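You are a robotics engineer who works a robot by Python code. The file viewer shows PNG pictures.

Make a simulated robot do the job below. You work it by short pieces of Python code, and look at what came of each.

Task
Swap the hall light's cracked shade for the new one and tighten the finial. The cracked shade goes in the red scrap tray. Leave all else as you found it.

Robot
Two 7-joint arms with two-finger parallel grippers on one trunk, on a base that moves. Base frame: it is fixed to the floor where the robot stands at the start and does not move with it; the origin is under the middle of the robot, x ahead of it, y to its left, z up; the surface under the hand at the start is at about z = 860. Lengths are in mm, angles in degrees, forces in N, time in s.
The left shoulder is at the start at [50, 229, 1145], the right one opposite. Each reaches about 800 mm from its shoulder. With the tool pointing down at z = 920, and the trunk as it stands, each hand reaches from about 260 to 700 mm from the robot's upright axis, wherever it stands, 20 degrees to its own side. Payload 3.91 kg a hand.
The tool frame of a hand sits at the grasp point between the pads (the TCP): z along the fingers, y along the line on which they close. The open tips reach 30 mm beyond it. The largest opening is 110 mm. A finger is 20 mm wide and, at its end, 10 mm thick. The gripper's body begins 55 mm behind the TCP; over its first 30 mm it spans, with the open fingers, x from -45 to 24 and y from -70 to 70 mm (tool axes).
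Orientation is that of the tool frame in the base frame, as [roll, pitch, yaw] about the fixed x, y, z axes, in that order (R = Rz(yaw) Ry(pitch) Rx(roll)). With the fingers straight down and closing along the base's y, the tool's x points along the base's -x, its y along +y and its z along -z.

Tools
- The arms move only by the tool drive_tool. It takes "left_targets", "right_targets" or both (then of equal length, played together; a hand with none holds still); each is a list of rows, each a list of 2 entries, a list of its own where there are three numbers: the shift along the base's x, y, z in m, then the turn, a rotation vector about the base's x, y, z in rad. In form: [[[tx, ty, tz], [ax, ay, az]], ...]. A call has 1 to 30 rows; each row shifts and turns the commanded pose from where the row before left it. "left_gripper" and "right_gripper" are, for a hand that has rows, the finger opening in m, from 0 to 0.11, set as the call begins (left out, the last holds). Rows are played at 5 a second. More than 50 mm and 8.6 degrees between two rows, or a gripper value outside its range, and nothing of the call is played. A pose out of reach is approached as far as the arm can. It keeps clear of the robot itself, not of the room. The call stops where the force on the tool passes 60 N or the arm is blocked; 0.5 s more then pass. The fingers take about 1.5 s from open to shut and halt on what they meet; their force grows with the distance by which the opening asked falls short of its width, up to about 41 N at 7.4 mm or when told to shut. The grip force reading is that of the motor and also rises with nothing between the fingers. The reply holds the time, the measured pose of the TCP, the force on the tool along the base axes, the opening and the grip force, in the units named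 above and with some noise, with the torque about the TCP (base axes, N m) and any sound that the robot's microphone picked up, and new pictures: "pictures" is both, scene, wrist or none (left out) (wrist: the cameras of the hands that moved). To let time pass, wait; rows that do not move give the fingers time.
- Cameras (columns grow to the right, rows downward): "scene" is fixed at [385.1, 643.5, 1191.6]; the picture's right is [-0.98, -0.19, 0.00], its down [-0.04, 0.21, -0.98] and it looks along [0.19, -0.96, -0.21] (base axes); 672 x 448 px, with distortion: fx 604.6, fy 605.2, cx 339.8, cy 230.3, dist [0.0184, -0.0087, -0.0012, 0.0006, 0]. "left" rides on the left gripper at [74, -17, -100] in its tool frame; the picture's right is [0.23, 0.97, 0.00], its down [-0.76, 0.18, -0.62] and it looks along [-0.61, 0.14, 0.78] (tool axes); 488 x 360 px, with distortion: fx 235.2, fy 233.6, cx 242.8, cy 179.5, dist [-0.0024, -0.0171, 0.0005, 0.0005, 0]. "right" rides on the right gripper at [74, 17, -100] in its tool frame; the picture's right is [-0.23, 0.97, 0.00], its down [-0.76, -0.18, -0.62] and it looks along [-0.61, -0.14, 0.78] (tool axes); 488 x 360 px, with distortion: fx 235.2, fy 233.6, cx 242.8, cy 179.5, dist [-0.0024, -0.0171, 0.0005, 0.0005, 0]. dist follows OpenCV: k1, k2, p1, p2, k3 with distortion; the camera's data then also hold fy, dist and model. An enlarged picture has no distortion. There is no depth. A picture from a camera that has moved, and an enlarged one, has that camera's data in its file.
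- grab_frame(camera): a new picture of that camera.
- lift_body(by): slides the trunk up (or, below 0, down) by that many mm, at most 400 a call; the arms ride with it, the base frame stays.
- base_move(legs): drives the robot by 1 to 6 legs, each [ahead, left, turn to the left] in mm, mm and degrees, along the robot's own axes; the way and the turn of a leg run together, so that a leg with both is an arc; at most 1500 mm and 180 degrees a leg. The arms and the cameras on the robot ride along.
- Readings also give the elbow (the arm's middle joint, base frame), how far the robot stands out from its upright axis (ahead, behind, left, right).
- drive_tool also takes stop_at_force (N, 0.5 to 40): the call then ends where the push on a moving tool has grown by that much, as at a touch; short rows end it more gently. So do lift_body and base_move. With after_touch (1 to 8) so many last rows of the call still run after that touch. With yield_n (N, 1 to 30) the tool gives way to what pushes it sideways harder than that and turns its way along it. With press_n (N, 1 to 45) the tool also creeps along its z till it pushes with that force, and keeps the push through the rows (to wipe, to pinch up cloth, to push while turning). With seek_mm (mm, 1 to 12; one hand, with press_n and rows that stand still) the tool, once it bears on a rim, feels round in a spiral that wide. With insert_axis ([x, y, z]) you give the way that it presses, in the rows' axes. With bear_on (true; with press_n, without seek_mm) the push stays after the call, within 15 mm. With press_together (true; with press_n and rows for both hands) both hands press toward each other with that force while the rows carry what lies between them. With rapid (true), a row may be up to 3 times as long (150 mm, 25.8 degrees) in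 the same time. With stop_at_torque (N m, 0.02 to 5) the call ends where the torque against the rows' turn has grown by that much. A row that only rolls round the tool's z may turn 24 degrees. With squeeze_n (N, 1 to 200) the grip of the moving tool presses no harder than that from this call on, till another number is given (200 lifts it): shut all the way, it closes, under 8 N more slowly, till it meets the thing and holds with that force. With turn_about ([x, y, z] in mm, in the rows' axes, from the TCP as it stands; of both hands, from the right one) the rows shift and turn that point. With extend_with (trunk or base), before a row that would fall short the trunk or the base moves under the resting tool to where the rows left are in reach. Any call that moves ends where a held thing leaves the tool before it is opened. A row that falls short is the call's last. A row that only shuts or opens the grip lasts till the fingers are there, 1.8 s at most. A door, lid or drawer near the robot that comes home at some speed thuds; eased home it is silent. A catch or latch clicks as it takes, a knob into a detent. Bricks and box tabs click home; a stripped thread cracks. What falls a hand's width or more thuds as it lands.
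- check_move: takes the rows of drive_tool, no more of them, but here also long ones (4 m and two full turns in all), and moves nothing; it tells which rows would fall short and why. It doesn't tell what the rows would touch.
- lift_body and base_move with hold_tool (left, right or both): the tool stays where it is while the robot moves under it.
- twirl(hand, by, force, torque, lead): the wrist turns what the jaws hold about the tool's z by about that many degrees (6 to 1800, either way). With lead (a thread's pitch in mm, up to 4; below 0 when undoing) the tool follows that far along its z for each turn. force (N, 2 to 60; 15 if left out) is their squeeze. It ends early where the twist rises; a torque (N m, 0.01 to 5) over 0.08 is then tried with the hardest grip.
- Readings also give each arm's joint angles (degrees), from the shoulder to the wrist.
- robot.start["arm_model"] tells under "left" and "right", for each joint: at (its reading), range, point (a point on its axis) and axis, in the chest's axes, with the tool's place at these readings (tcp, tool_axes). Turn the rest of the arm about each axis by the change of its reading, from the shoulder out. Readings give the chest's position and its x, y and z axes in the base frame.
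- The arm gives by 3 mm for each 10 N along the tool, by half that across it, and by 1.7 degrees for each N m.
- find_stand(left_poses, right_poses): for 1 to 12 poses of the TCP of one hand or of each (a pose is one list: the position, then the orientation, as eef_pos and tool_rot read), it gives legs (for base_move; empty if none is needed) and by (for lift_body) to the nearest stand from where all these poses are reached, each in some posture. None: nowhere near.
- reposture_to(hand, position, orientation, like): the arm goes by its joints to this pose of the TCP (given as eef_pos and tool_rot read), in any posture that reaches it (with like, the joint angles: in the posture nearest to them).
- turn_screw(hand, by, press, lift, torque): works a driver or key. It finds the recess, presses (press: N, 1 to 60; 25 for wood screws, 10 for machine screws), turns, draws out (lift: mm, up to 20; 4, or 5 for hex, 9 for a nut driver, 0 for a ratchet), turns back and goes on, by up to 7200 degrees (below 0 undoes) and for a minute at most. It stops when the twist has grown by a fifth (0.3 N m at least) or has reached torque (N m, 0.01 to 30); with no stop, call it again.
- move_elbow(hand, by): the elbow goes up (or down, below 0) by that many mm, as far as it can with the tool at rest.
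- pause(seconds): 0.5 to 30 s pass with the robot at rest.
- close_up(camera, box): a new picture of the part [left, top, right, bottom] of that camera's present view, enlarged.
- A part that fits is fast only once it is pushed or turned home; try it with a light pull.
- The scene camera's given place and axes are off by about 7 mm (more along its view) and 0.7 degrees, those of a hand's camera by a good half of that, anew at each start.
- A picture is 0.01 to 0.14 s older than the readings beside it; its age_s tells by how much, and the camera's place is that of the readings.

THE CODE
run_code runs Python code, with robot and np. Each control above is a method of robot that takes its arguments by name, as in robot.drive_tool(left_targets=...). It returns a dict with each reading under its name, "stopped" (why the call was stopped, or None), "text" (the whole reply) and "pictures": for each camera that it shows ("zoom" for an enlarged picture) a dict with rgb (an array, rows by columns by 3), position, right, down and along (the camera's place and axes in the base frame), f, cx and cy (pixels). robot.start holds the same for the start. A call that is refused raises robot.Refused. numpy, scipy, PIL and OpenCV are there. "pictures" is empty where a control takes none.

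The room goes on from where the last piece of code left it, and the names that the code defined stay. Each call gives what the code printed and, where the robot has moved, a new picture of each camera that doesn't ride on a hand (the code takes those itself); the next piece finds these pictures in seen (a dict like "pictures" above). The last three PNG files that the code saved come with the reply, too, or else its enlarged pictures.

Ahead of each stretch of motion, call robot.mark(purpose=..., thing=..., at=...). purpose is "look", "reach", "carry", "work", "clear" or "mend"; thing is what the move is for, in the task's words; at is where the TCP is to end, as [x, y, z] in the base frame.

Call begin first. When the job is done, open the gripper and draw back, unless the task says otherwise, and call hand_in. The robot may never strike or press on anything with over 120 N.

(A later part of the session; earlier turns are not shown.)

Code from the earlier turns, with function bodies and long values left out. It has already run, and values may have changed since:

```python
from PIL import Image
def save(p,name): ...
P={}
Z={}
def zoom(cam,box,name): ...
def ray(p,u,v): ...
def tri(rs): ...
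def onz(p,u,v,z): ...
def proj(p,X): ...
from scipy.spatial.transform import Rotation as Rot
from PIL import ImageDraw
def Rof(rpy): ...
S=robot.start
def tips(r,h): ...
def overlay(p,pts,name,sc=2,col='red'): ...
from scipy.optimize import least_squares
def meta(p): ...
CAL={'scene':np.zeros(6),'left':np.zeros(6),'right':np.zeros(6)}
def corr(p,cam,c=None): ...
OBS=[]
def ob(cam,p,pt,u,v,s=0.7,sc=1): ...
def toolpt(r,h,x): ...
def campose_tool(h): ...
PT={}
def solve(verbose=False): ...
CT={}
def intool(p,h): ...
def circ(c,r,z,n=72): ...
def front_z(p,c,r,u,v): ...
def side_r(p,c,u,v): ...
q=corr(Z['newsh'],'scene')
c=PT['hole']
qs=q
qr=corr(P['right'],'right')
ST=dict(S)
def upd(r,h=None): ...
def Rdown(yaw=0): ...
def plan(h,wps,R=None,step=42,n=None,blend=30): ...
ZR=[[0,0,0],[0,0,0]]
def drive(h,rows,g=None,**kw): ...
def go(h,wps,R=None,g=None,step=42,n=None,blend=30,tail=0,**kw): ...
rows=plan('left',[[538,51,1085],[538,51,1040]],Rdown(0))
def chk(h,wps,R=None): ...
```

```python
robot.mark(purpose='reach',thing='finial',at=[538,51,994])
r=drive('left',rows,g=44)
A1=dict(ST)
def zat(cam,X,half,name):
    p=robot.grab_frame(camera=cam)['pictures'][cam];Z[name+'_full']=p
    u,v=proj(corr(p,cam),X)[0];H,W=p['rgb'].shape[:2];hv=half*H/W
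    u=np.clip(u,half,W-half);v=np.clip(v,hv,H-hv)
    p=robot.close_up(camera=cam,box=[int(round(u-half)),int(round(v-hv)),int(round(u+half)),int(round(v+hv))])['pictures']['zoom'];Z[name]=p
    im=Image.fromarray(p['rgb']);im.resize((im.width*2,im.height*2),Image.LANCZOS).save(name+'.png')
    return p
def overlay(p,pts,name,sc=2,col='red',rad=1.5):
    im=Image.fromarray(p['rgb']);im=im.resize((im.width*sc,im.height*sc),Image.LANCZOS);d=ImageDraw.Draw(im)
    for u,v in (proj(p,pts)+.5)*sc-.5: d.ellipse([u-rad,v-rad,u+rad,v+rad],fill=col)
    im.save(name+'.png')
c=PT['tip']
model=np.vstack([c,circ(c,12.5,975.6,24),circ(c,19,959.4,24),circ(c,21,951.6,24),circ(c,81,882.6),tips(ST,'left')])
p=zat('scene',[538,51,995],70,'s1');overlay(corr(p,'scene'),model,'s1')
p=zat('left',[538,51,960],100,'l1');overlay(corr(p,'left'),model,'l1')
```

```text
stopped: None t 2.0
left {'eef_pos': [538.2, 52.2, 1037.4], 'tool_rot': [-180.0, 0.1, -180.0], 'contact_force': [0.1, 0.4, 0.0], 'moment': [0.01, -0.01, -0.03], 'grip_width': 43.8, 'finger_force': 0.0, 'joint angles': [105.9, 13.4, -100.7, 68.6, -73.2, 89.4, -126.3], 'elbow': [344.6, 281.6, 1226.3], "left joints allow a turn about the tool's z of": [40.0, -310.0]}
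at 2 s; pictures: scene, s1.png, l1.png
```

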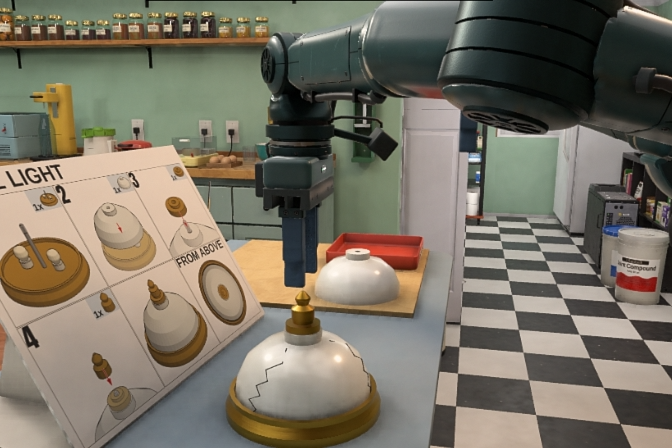

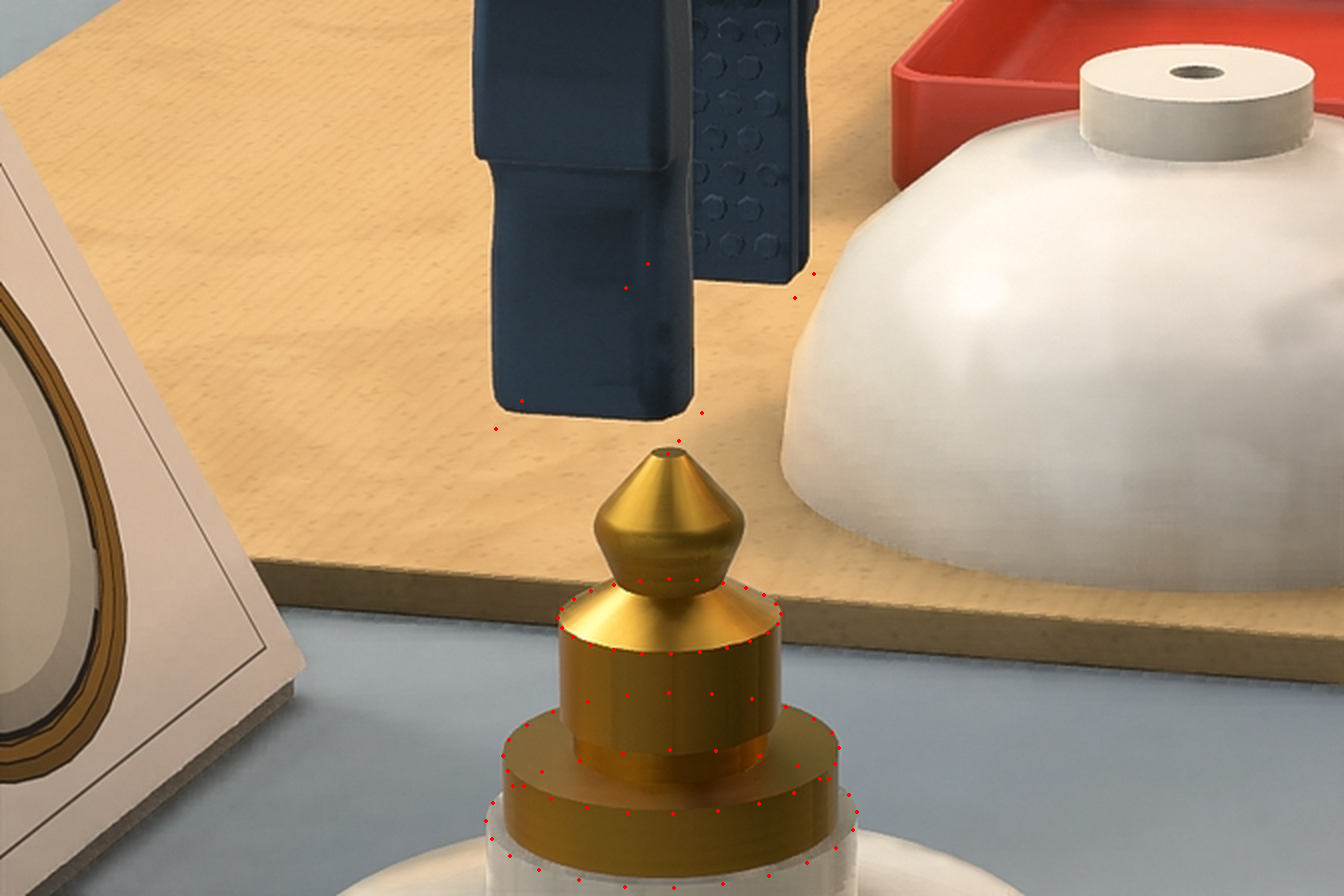

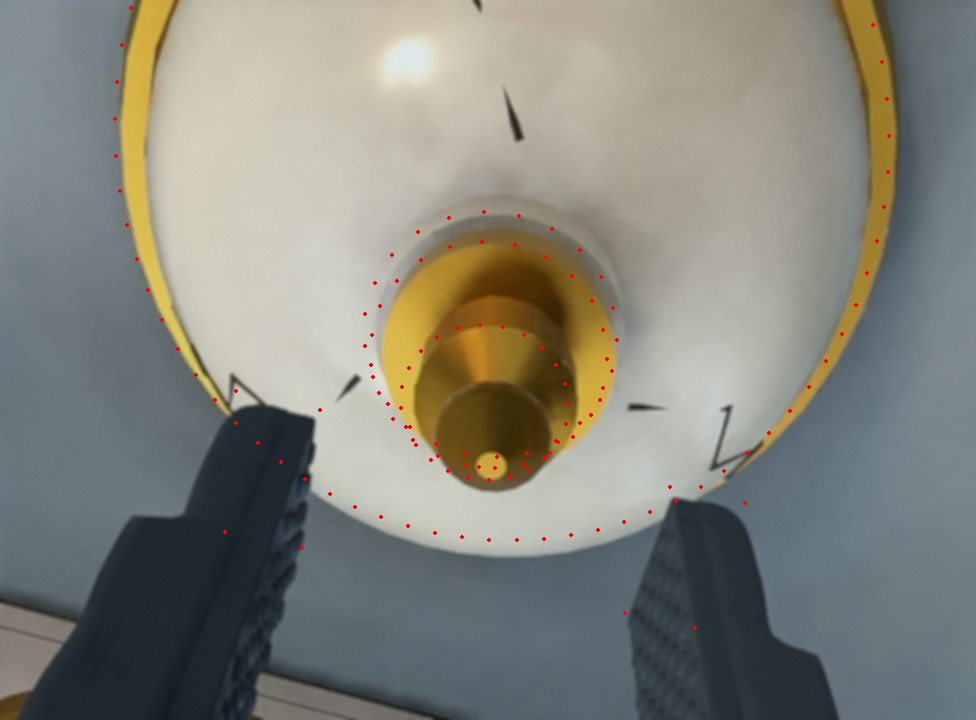

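```python
def tcp_from(p,h):
    A=np.stack([p['right'],p['down'],p['along']],1);B=np.stack([CT[h]['right'],CT[h]['down'],CT[h]['along']],1)
    R=A@B.T;return p['position']-R@CT[h]['position'],R
for i in range(4):
    p=robot.grab_frame(camera='left')['pictures']['left'];print(p['position'],tcp_from(p,'left')[0])
print(r['text'])
ob('left',Z['l1'],'tip',490.5,465.5,.5,2)
ob('left',intool(Z['l1'],'left'),np.array([0,-21.9,30.]),311,488,.5,2)
ob('left',intool(Z['l1'],'left'),np.array([0,21.9,30.]),651,556,.5,2)
ob('scene',Z['s1'],toolpt(ST,'left',[10,-21.9,30]),793,285,.8,2)
solve()
```

```text
[ 466.1   34.8 1136.8] [ 538.16   52.58 1038.45]
[ 466.1   34.8 1136.8] [ 538.16   52.58 1038.45]
[ 466.1   34.8 1136.8] [ 538.16   52.58 1038.45]
[ 466.1   34.8 1136.8] [ 538.16   52.58 1038.45]
clock: 2.0
left_eef_pos: [538.2, 52.2, 1037.4]
left_tool_rot: [-180.0, 0.1, -180.0]
left_contact_force: [0.1, 0.4, 0.0]
left_moment: [0.01, -0.01, -0.03]
left_grip_width: 43.8
left_finger_force: 0.0
left_joint angles: [105.9, 13.4, -100.7, 68.6, -73.2, 89.4, -126.3]
left_elbow: [344.6, 281.6, 1226.3]
right_eef_pos: [369.2, -193.4, 1160.4]
right_tool_rot: [179.9, 0.1, -180.0]
right_contact_force: [-0.4, 1.2, 0.1]
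right_moment: [0.01, -0.02, -0.05]
right_grip_width: 110.0
right_finger_force: 0.1
right_joint angles: [106.6, 46.6, -69.7, 110.3, -66.1, 115.2, -108.8]
right_elbow: [264.5, -438.7, 1217.1]
left joints allow a turn about the tool's z of: [40.0, -310.0]
trunk travel left (down, up): [-365.0, 138.0]
robot x, y, heading: [0.1, 2.1, -0.2]
stands out: [586.0, 295.0, 350.0, 509.0]
chest position: [-0.1, -0.4, 1144.6]
chest axes: [[1.0, 0.0, -0.0001], [0.0, 1.0, 0.0], [0.0001, 0.0, 1.0]]
scene [  2.01  -4.09 -13.36  -0.11  -0.02  -0.32] [1.8  2.01 2.61 0.17 0.15 0.18]
left [ 7.17 -2.22  2.66  0.27  0.14 -0.35] [0.48 0.47 0.81 0.15 0.15 0.17]
right [-4.92 -5.4   1.16  0.32  0.2   0.2 ] [0.65 0.64 0.85 0.18 0.17 0.14]
bc [ 437.43 -250.24  867.01] [1.09 1.79 1.73]
c1 [492.27  37.75 931.67] [0.98 1.13 1.32]
c2 [480.96  50.26 924.04] [0.97 1.14 1.34]
c3 [474.3   41.3  916.61] [0.97 1.14 1.36]
c4 [470.03  53.38 909.31] [0.97 1.15 1.39]
cardL [708.12 199.87 866.51] [3.99 2.63 4.27]
cardR [ 668.16 -212.29  863.23] [1.66 1.94 1.84]
hole [ 542.08 -342.15  938.65] [1.43 1.87 1.72]
tip [537.78  52.4  994.02] [0.66 0.5  0.95]
rms 0.6346179529610944
at 2 s; pictures: none, as the robot has not moved
```

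```python
def rel(h,d): return np.array(ST[h+'_eef_pos'])+d
r=go('left',[rel('left',[-0.3,0,-45])])
c=PT['tip']
def model(h): return np.vstack([c,circ(c,12.5,975,24),circ(c,19,958.7,24),circ(c,21,951,24),circ(c,81,882),tips(ST,h)])
p=zat('scene',[538,51,975],60,'s2');overlay(corr(p,'scene'),model('left'),'s2')
p=zat('left',[538,51,965],100,'l2');overlay(corr(p,'left'),model('left'),'l2');print(tcp_from(p,'left')[0])
```

```text
stopped: None t 2.9
left {'eef_pos': [538.8, 51.2, 994.4], 'tool_rot': [-180.0, 0.1, -180.0], 'contact_force': [-1.0, -0.2, 0.2], 'moment': [0.01, 0.01, -0.02], 'grip_width': 43.8, 'finger_force': 0.0, 'joint angles': [102.0, 13.9, -102.3, 70.5, -75.9, 85.2, -125.2], 'elbow': [349.4, 283.9, 1202.8], "left joints allow a turn about the tool's z of": [40.0, -310.0]}
[536.88  52.02 994.62]
at 3 s; pictures: scene, s2.png, l2.png
```

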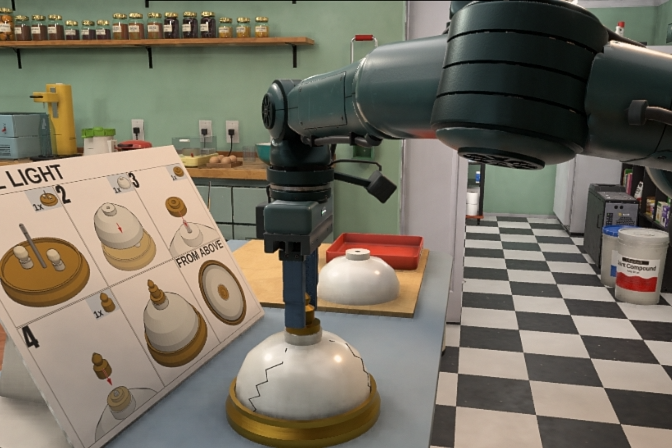

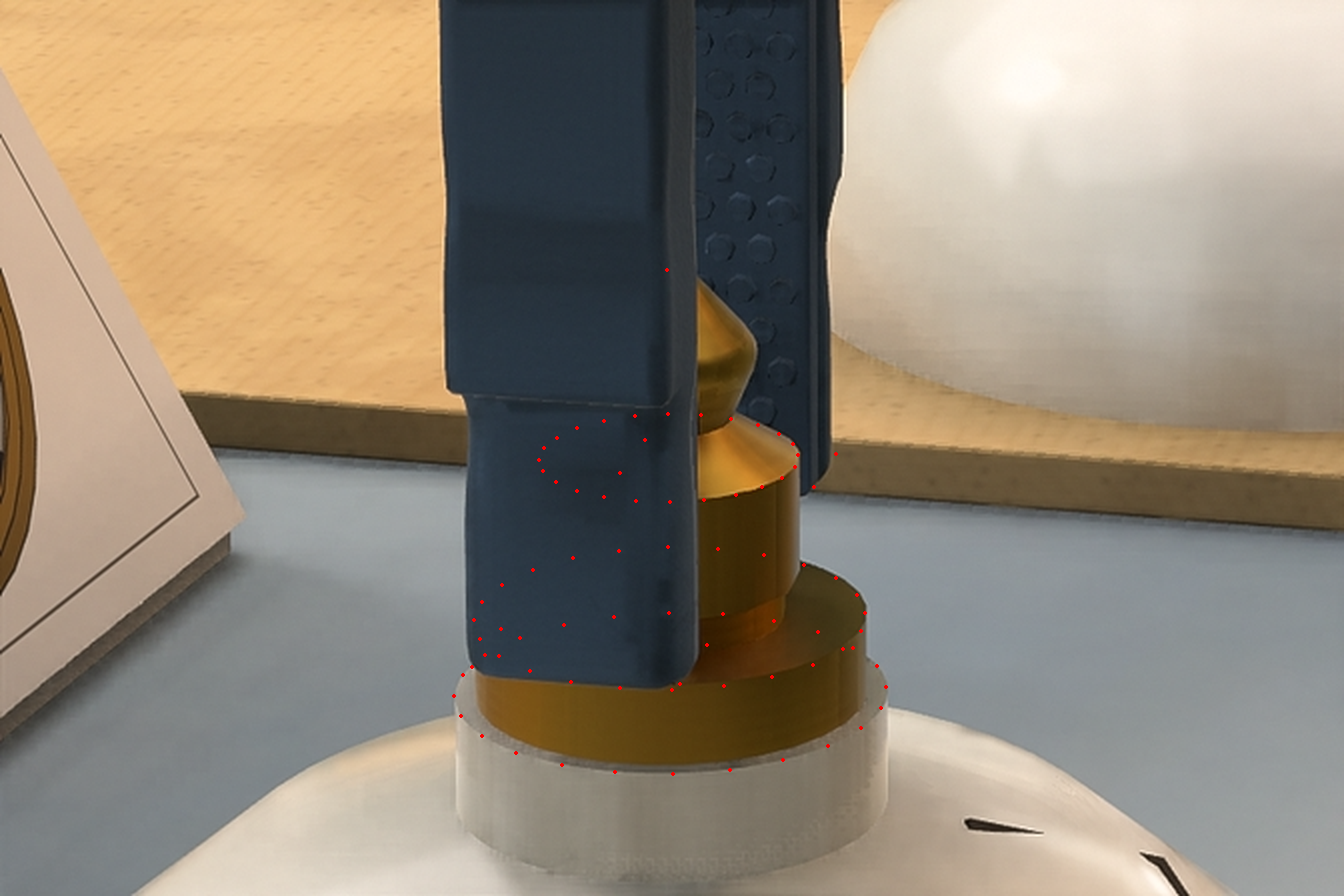

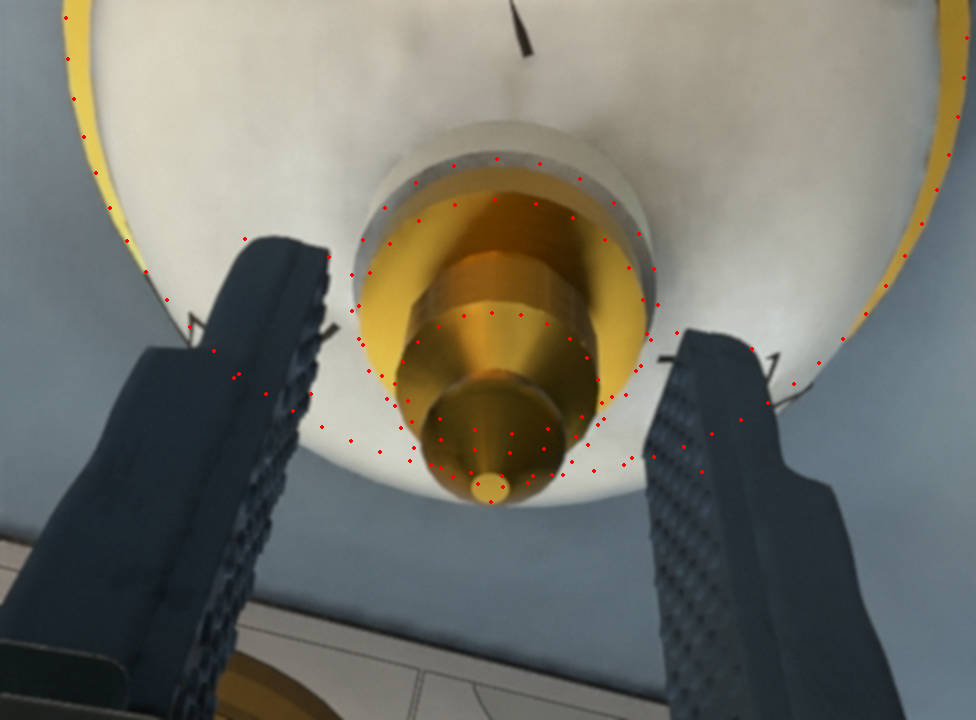

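```python
q=corr(intool(Z['l2'],'left'),'left');print('tip in tool',onz(q,245,244,0))
CMD={'left':np.array([537.9,51.8,993.8]),'right':np.array([369.05,-193.35,1160.7])}
robot.mark(purpose='work',thing='finial',at=[538,52,994])
r=drive('left',[ZR],g=0,squeeze_n=30)
r=drive('left',[[[0,0,0],[0,0,np.radians(10)]]]*2)
p=zat('scene',[538,51,935],110,'s3')
p=zat('left',[538,51,965],100,'l3')
```

```text
tip in tool [ 1.39 -0.12  0.  ]
stopped: None t 4.3
left {'eef_pos': [538.8, 51.4, 994.1], 'tool_rot': [179.9, 0.1, -179.9], 'contact_force': [-0.6, 3.7, -0.2], 'mean force': [-0.28, 1.06, -0.07], 'moment': [0.01, -0.02, -0.02], 'grip_width': 23.6, 'finger_force': 23.9, 'joint angles': [102.0, 13.9, -102.3, 70.4, -75.9, 85.3, -125.2], 'elbow': [353.7, 283.5, 1206.8], "left joints allow a turn about the tool's z of": [40.0, -310.0]}
stopped: None t 5.1
left {'eef_pos': [539.2, 52.8, 994.1], 'tool_rot': [179.7, 0.2, -160.0], 'contact_force': [1.5, 4.5, 0.3], 'moment': [0.01, 0.01, -0.11], 'grip_width': 23.9, 'finger_force': 25.1, 'joint angles': [103.2, 13.7, -104.3, 70.6, -74.4, 84.2, -105.5], 'elbow': [346.1, 284.1, 1213.0], "left joints allow a turn about the tool's z of": [60.0, -290.0]}
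at 5 s; pictures: scene, s3.png, l3.png
```

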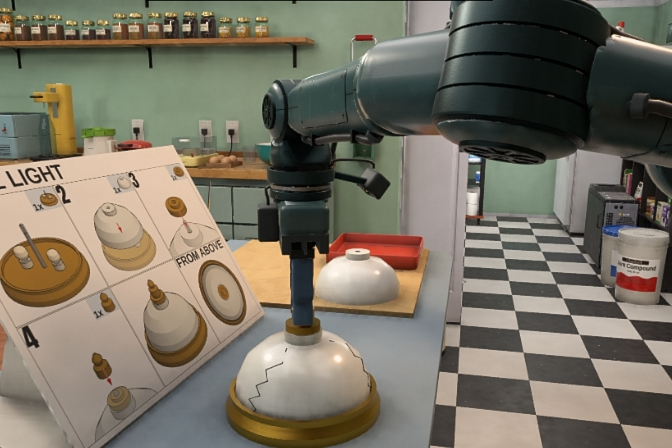

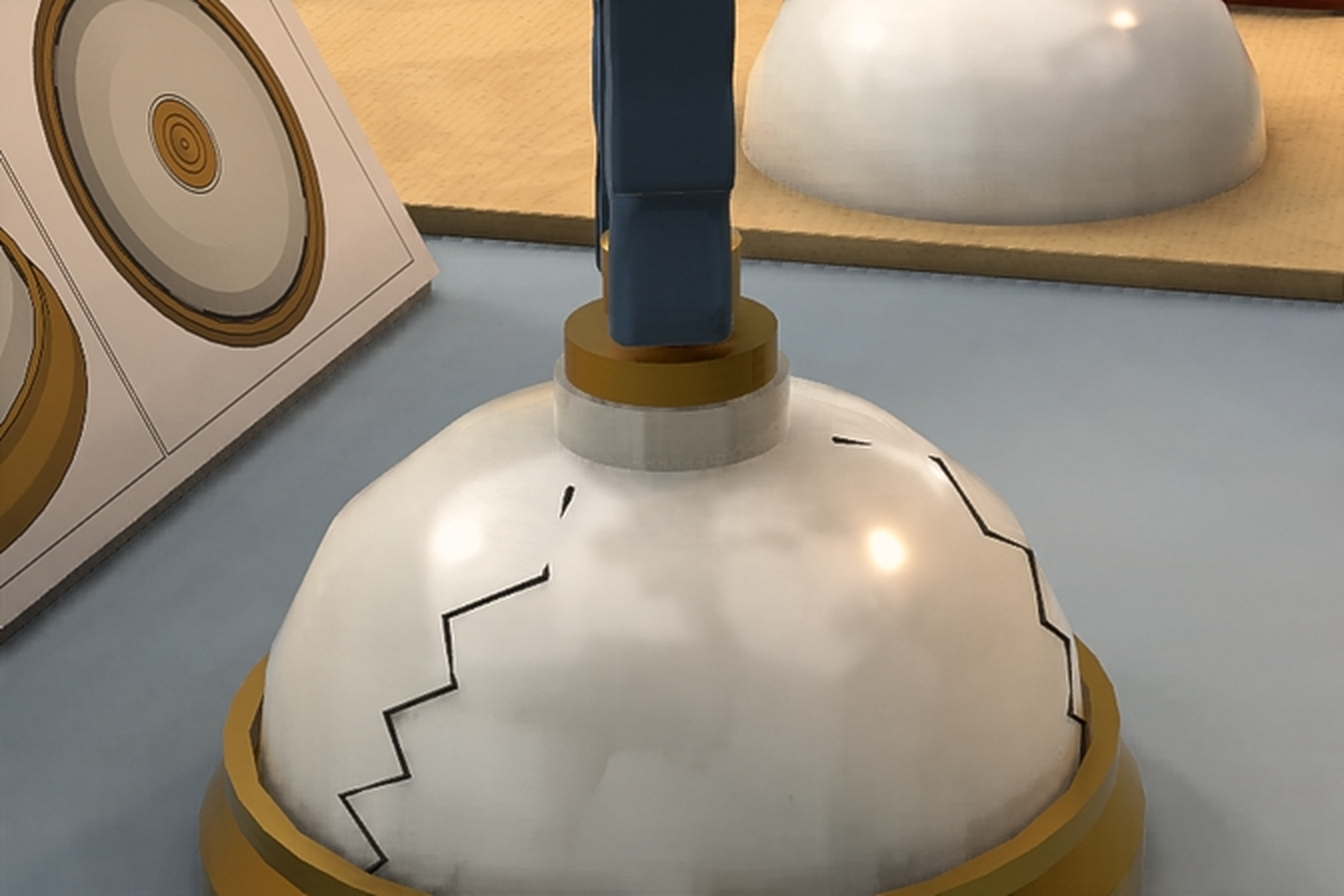

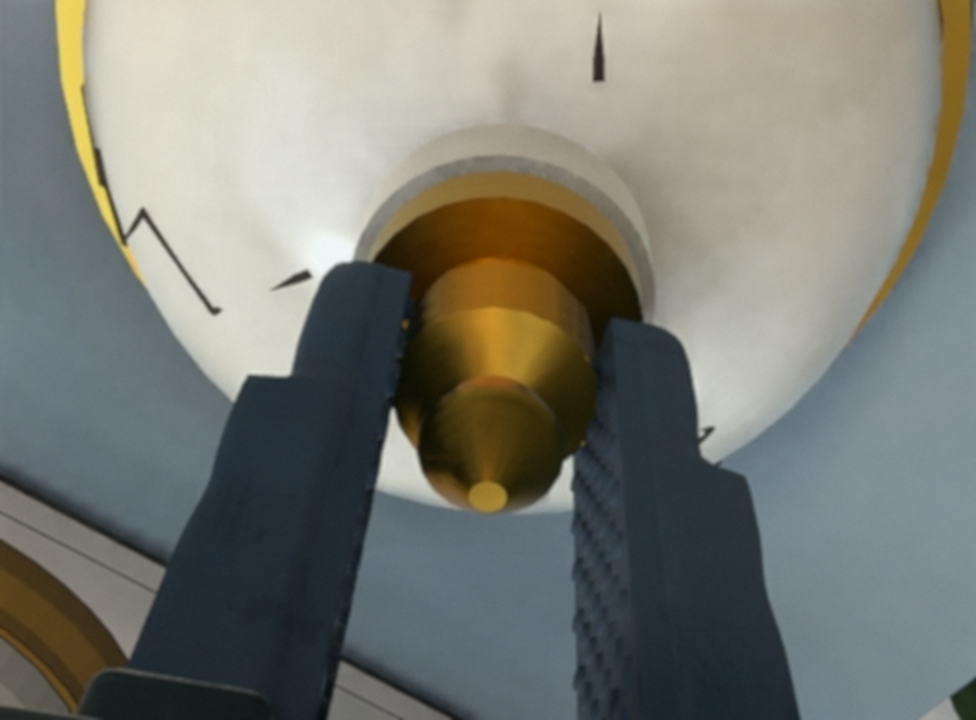

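```python
r=upd(robot.twirl(hand='left',by=-1800,force=30,lead=-1.25))
p=zat('scene',[538,51,975],60,'s4')
p=zat('left',[538,51,965],100,'l4')
```

```text
clock: 46.0
left_eef_pos: [537.3, 52.1, 1002.9]
left_tool_rot: [179.3, 0.6, 110.4]
left_contact_force: [0.6, -1.3, -0.6]
left_moment: [-0.01, 0.03, 0.01]
left_grip_width: 23.9
left_finger_force: 24.4
left_joint angles: [99.4, 15.3, -96.1, 72.0, -80.8, 88.6, 166.6]
left_elbow: [353.1, 291.3, 1192.0]
right_eef_pos: [369.2, -193.4, 1160.4]
right_tool_rot: [179.9, 0.1, -180.0]
right_contact_force: [-1.0, 1.0, -0.6]
right_moment: [0.01, 0.02, 0.01]
right_grip_width: 110.0
right_finger_force: 0.0
right_joint angles: [106.6, 46.6, -69.7, 110.3, -66.1, 115.2, -108.8]
right_elbow: [264.5, -438.7, 1217.1]
trunk travel left (down, up): [-365.0, 138.0]
robot x, y, heading: [0.1, 2.1, -0.2]
stands out: [597.0, 295.0, 356.0, 509.0]
chest position: [-0.2, -0.4, 1144.4]
chest axes: [[1.0, 0.0, 0.0], [0.0, 1.0, 0.0], [0.0, 0.0, 1.0]]
fingers rolled: -1170.0
strokes: 7
stopped: it has come off its thread and is still held
at 46 s; pictures: scene, s4.png, l4.png
```

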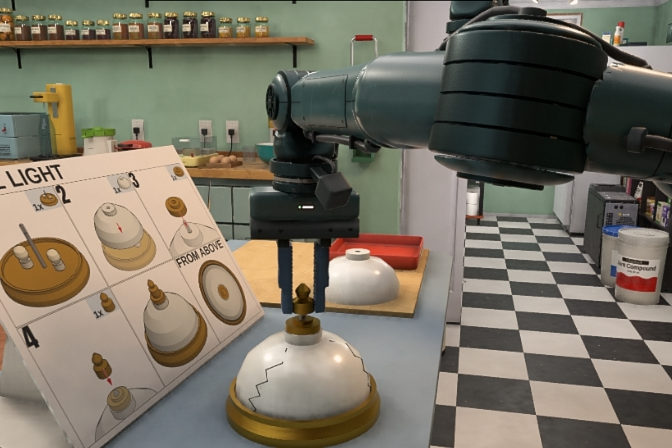

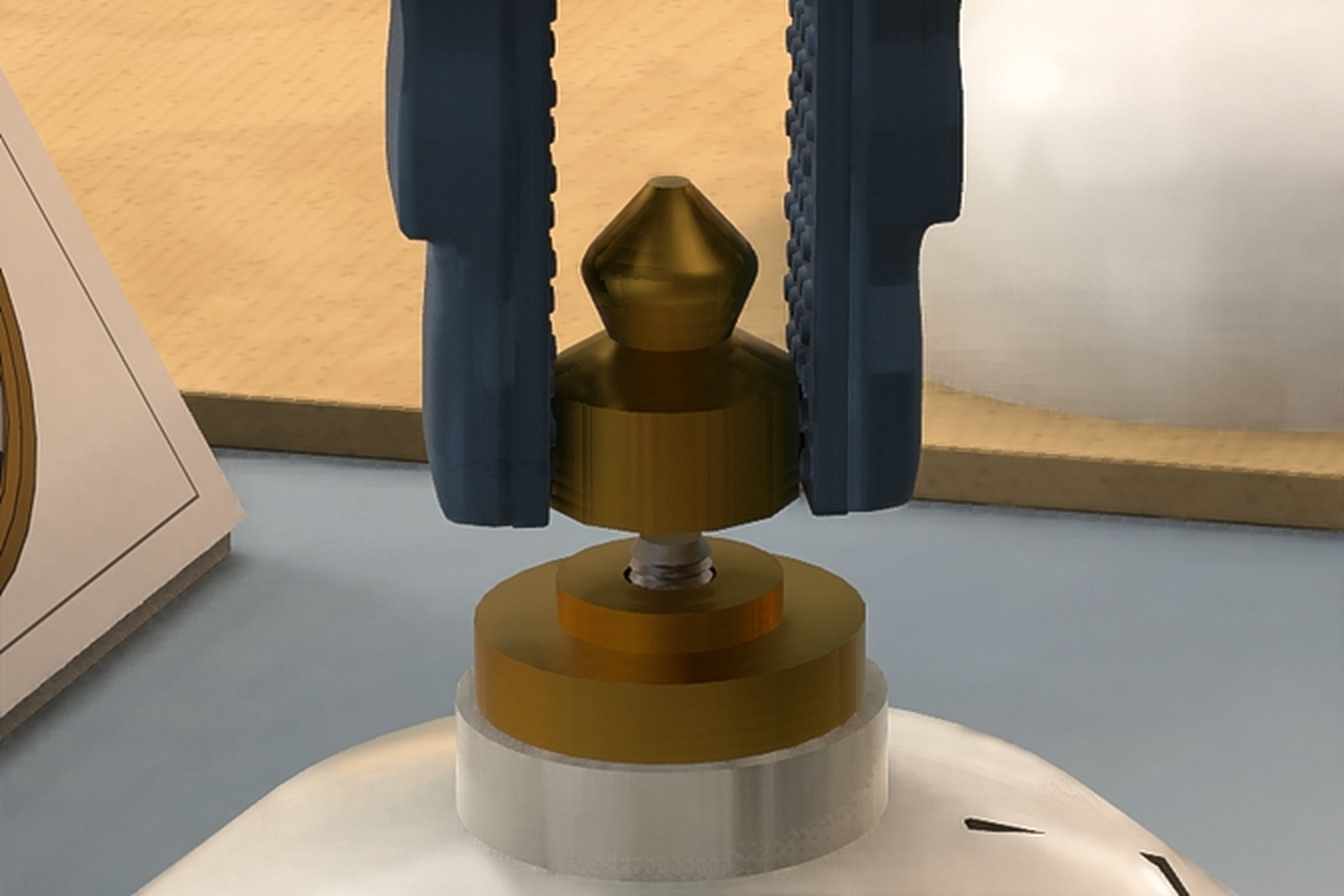

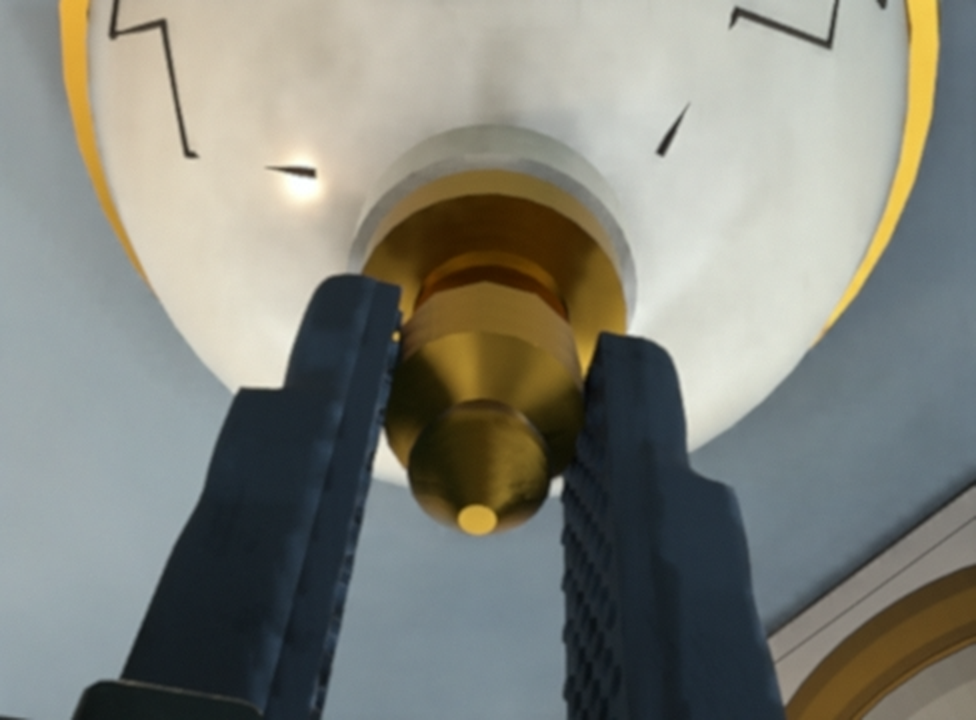

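```python
FIN=dict(ST);print(tcp_from(Z['l4'],'left')[0])
fp=np.array(ST['left_eef_pos'])
Lrows=[[[0,0,.006],[0,0,0]],[[0,0,.014],[0,0,0]]]
sv=ST['left_eef_pos'];ST['left_eef_pos']=list(fp+[0,0,20])
Lrows+=plan('left',[fp+[0,0,70],[460,260,1170]]);ST['left_eef_pos']=sv
Rrows=plan('right',[[537.8,52.3,1075],[537.8,52.3,1020]],Rdown(0))
n=max(len(Lrows),len(Rrows)+3)
LL=Lrows+[ZR]*(n-len(Lrows));RR=[ZR]*(n-len(Rrows))+Rrows
print(len(Lrows),len(Rrows))
a=fp+np.cumsum([x[0] for x in LL],0)*1000;b=np.array(ST['right_eef_pos'])+np.cumsum([x[0] for x in RR],0)*1000
print(np.linalg.norm((a-b)[:,:2],axis=1))
print(robot.check_move(left_targets=LL,right_targets=RR)['text'])
```

```text
[ 536.35   54.02 1002.88]
11 11
[297.54 297.54 297.54 288.98 280.66 269.18 261.86 259.06 260.93 257.38
 240.75 222.78 221.79 221.79]
every row is in reach
at 46 s; pictures: scene
```

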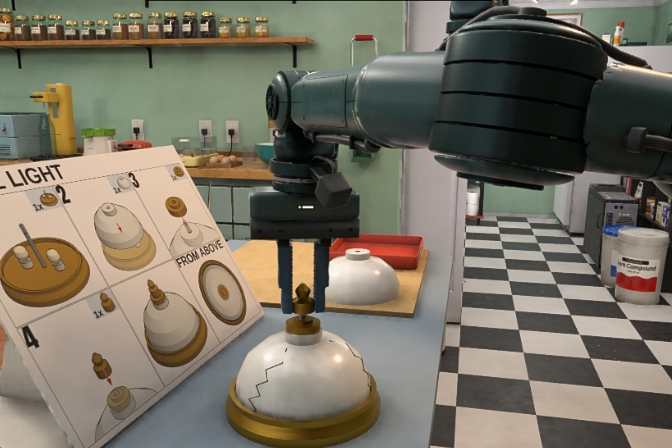

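```python
robot.mark(purpose='carry',thing='finial',at=[460,260,1170])
r=drive('left',Lrows)
LOUT=np.sum([x[0] for x in Lrows],0)*1000
# track the commanded pose of the right hand from here on
RC={'right':Rof(S['right_tool_rot'])}
def cgo(h,wps,R=None,g=None,step=42,n=None,blend=30,tail=0,**kw):
    sv=ST[h+'_eef_pos'],ST[h+'_tool_rot']
    ST[h+'_eef_pos']=list(CMD[h]);ST[h+'_tool_rot']=list(Rot.from_matrix(RC[h]).as_euler('xyz',degrees=True))
    rows=plan(h,wps,R,step,n,blend);ST[h+'_eef_pos'],ST[h+'_tool_rot']=sv
    r=drive(h,rows+[ZR]*tail,g,**kw)
    if r['stopped']: 
        CMD[h]=np.array(ST[h+'_eef_pos'])
    else: CMD[h]=np.array(wps[-1],float)
    if R is not None: RC[h]=R
    return r
robot.mark(purpose='reach',thing='cap under the finial',at=[538,52,982])
r=cgo('right',[[537.8,52.3,1075],[537.8,52.3,1020]],Rdown(0),g=58)
p=zat('scene',[538,51,975],60,'s5');overlay(corr(p,'scene'),model('right')[25:],'s5')
p=zat('right',[538,51,960],100,'r5');overlay(corr(p,'right'),model('right')[25:],'r5');print(tcp_from(p,'right')[0])
```

```text
stopped: None t 48.7
left {'eef_pos': [459.1, 259.3, 1169.0], 'tool_rot': [179.3, 0.6, 110.2], 'contact_force': [0.0, 0.5, -0.3], 'moment': [0.01, -0.03, 0.03], 'grip_width': 23.9, 'finger_force': 24.0, 'joint angles': [128.8, 46.9, -105.8, 89.7, -64.2, 102.5, 152.5], 'elbow': [227.9, 440.8, 1280.7], "left joints allow a turn about the tool's z of": [330.0, -20.0]}
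stopped: None t 51.2
right {'eef_pos': [537.9, 52.2, 1020.1], 'tool_rot': [-180.0, 0.1, -179.9], 'contact_force': [1.0, -0.4, 0.4], 'moment': [0.01, 0.02, -0.01], 'grip_width': 58.5, 'finger_force': 0.1, 'joint angles': [100.6, -4.7, -95.9, 51.2, -77.6, 91.5, -124.5], 'elbow': [354.2, -182.4, 1200.0], "right joints allow a turn about the tool's z of": [300.0, -40.0]}
[ 538.13   52.01 1019.87]
at 51 s; pictures: scene, s5.png, r5.png
```

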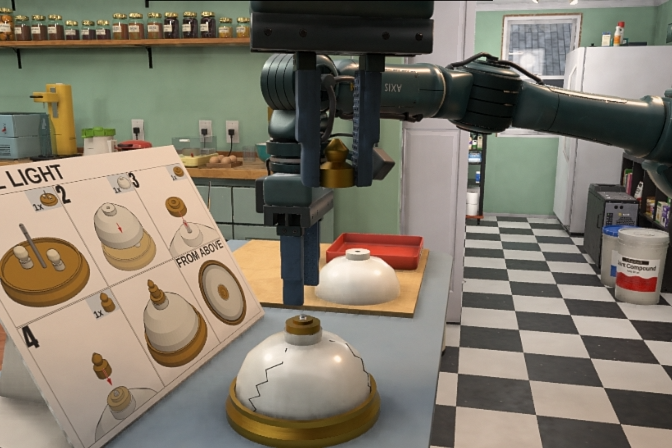

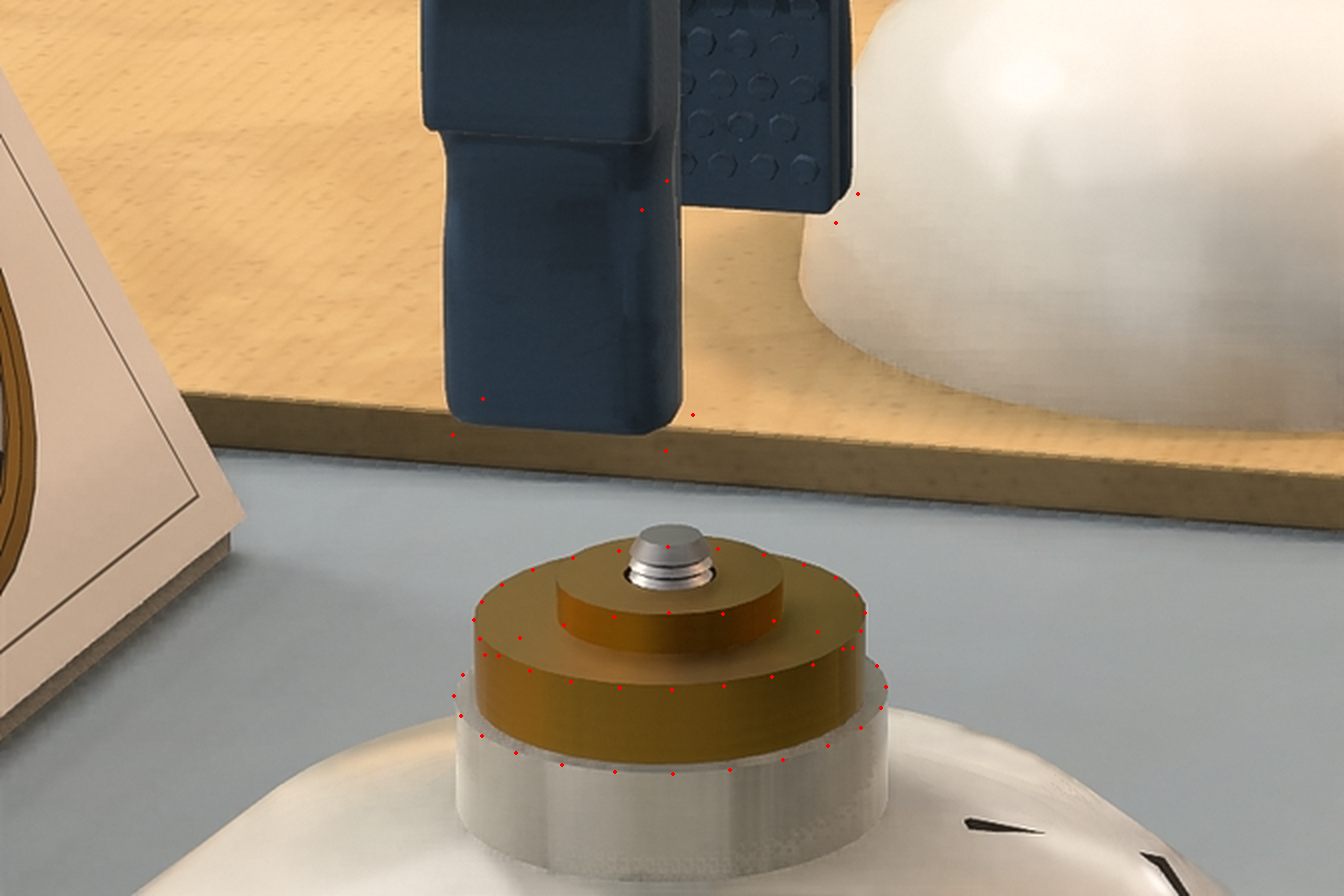

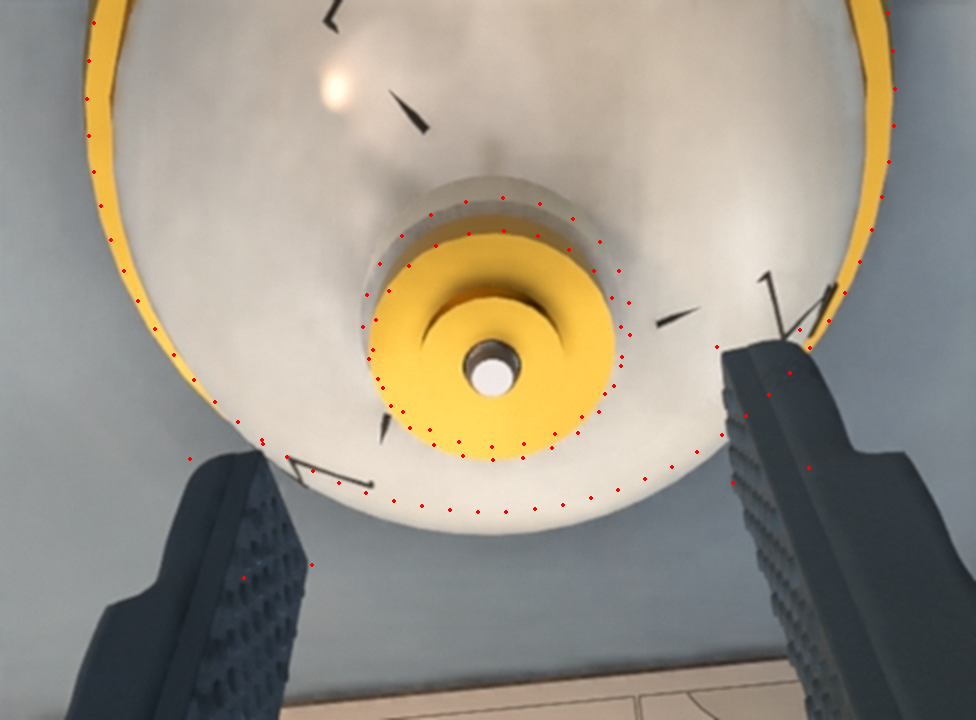

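```python
ob('scene',Z['s5'],'rod',669.5,535,.3,2);ob('right',Z['r5'],'rod',491.5,377.5,.7,2)
ob('right',intool(Z['r5'],'right'),np.array([0,-29.2,30.]),286,510,.5,2)
ob('right',intool(Z['r5'],'right'),np.array([0,29.2,30.]),726,419,.5,2)
ob('scene',Z['s5'],toolpt(ST,'right',[10,-29.2,30]),833,214,.6,2)
solve()
r=cgo('right',[[537.4,51.9,982]])
p=zat('scene',[538,51,975],60,'s6');overlay(corr(p,'scene'),model('right')[25:],'s6')
p=zat('right',[538,51,960],100,'r6');print(tcp_from(p,'right')[0])
```

```text
scene [  2.1   -3.98 -14.18  -0.13  -0.03  -0.42] [1.77 2.   2.09 0.17 0.15 0.16]
left [ 7.1  -2.12  2.65  0.32  0.17 -0.33] [0.48 0.46 0.81 0.15 0.15 0.17]
right [-4.95 -5.35  1.52  0.39  0.2   0.2 ] [0.54 0.53 0.76 0.16 0.16 0.14]
bc [ 437.12 -250.27  866.57] [1.02 1.75 1.56]
c1 [492.09  37.78 931.14] [0.9  1.13 1.15]
c2 [480.75  50.3  923.53] [0.89 1.13 1.17]
c3 [474.08  41.34 916.1 ] [0.89 1.14 1.18]
c4 [469.79  53.43 908.79] [0.89 1.14 1.2 ]
cardL [708.21 200.12 865.66] [3.86 2.59 4.1 ]
cardR [ 668.07 -212.28  862.37] [1.44 1.9  1.59]
hole [ 541.99 -342.15  938.09] [1.33 1.77 1.59]
rod [537.91  51.31 966.04] [0.54 0.78 0.72]
tip [537.85  52.43 993.53] [0.57 0.5  0.79]
rms 0.6215178240754455
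stopped: None t 51.8
right {'eef_pos': [537.1, 51.9, 982.6], 'tool_rot': [179.9, 0.0, -180.0], 'contact_force': [0.0, 0.2, 0.6], 'moment': [-0.03, 0.0, -0.03], 'grip_width': 58.5, 'finger_force': 0.0, 'joint angles': [97.1, -4.1, -97.5, 53.1, -79.5, 87.9, -123.5], 'elbow': [357.3, -185.1, 1178.3], "right joints allow a turn about the tool's z of": [300.0, -40.0]}
[537.35  51.64 981.71]
at 52 s; pictures: scene, s6.png, r6.png
```

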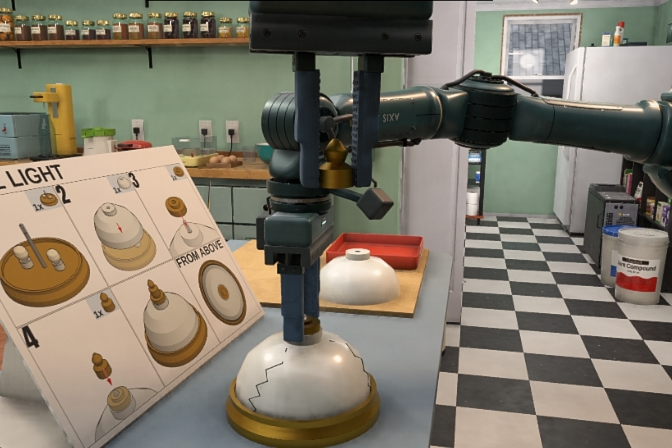

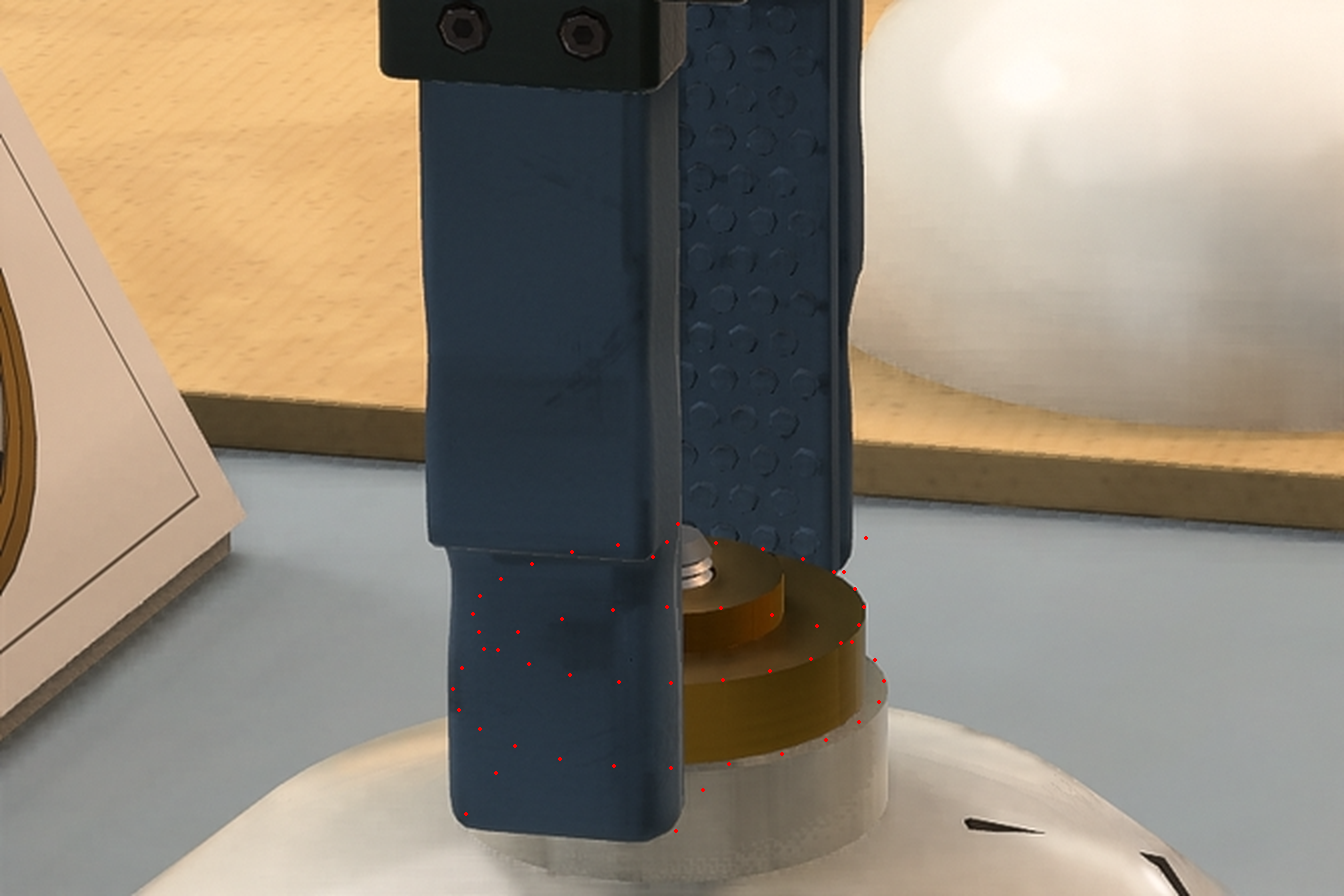

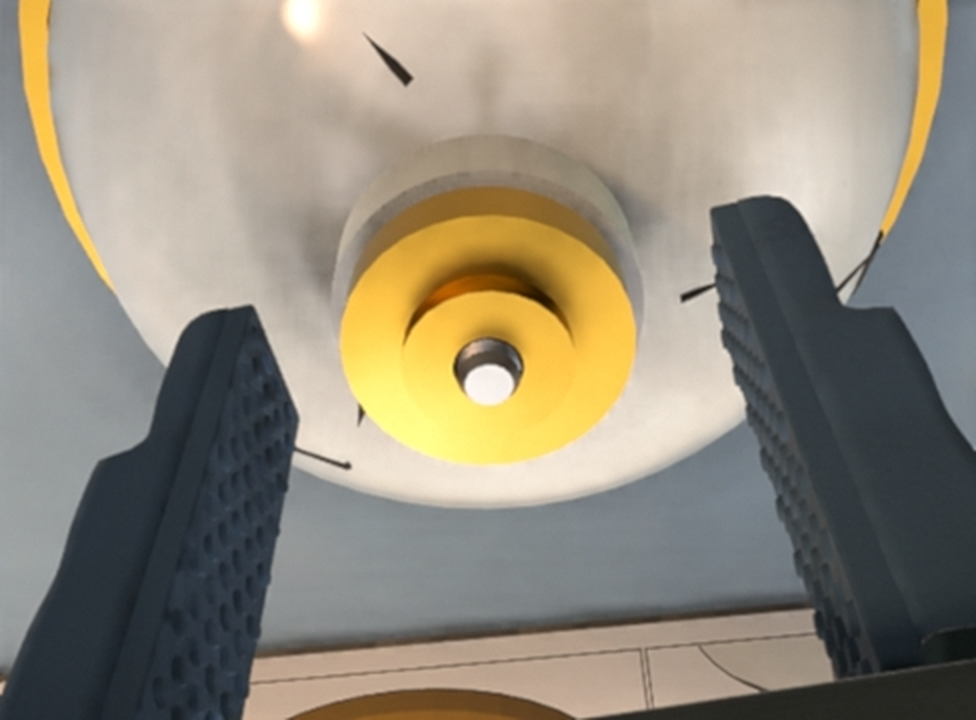

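```python
r=drive('right',[ZR],g=0,squeeze_n=15)
p=zat('right',[538,51,960],100,'r7');print(tcp_from(p,'right')[0])
p=zat('scene',[538,51,975],60,'s7')
q=corr(Z['lamp'],'scene')
q=corr(Z['newsh'],'scene');print('board bottom', onz(q,497,403,858),PT['bc'])
```

```text
stopped: None t 54.1
right {'eef_pos': [537.4, 51.8, 982.8], 'tool_rot': [179.9, 0.1, -180.0], 'contact_force': [-0.8, -0.4, -0.5], 'mean force': [-0.06, 0.18, -0.22], 'moment': [-0.02, -0.01, 0.01], 'grip_width': 35.8, 'finger_force': 12.3, 'joint angles': [97.1, -4.1, -97.5, 53.1, -79.5, 87.9, -123.5], 'elbow': [357.3, -185.1, 1178.3], "right joints allow a turn about the tool's z of": [300.0, -40.0]}
[537.66  51.56 981.92]
board bottom [ 437.41 -252.03  858.  ] [ 437.12 -250.27  866.57]
at 54 s; pictures: scene, r7.png, s7.png
```

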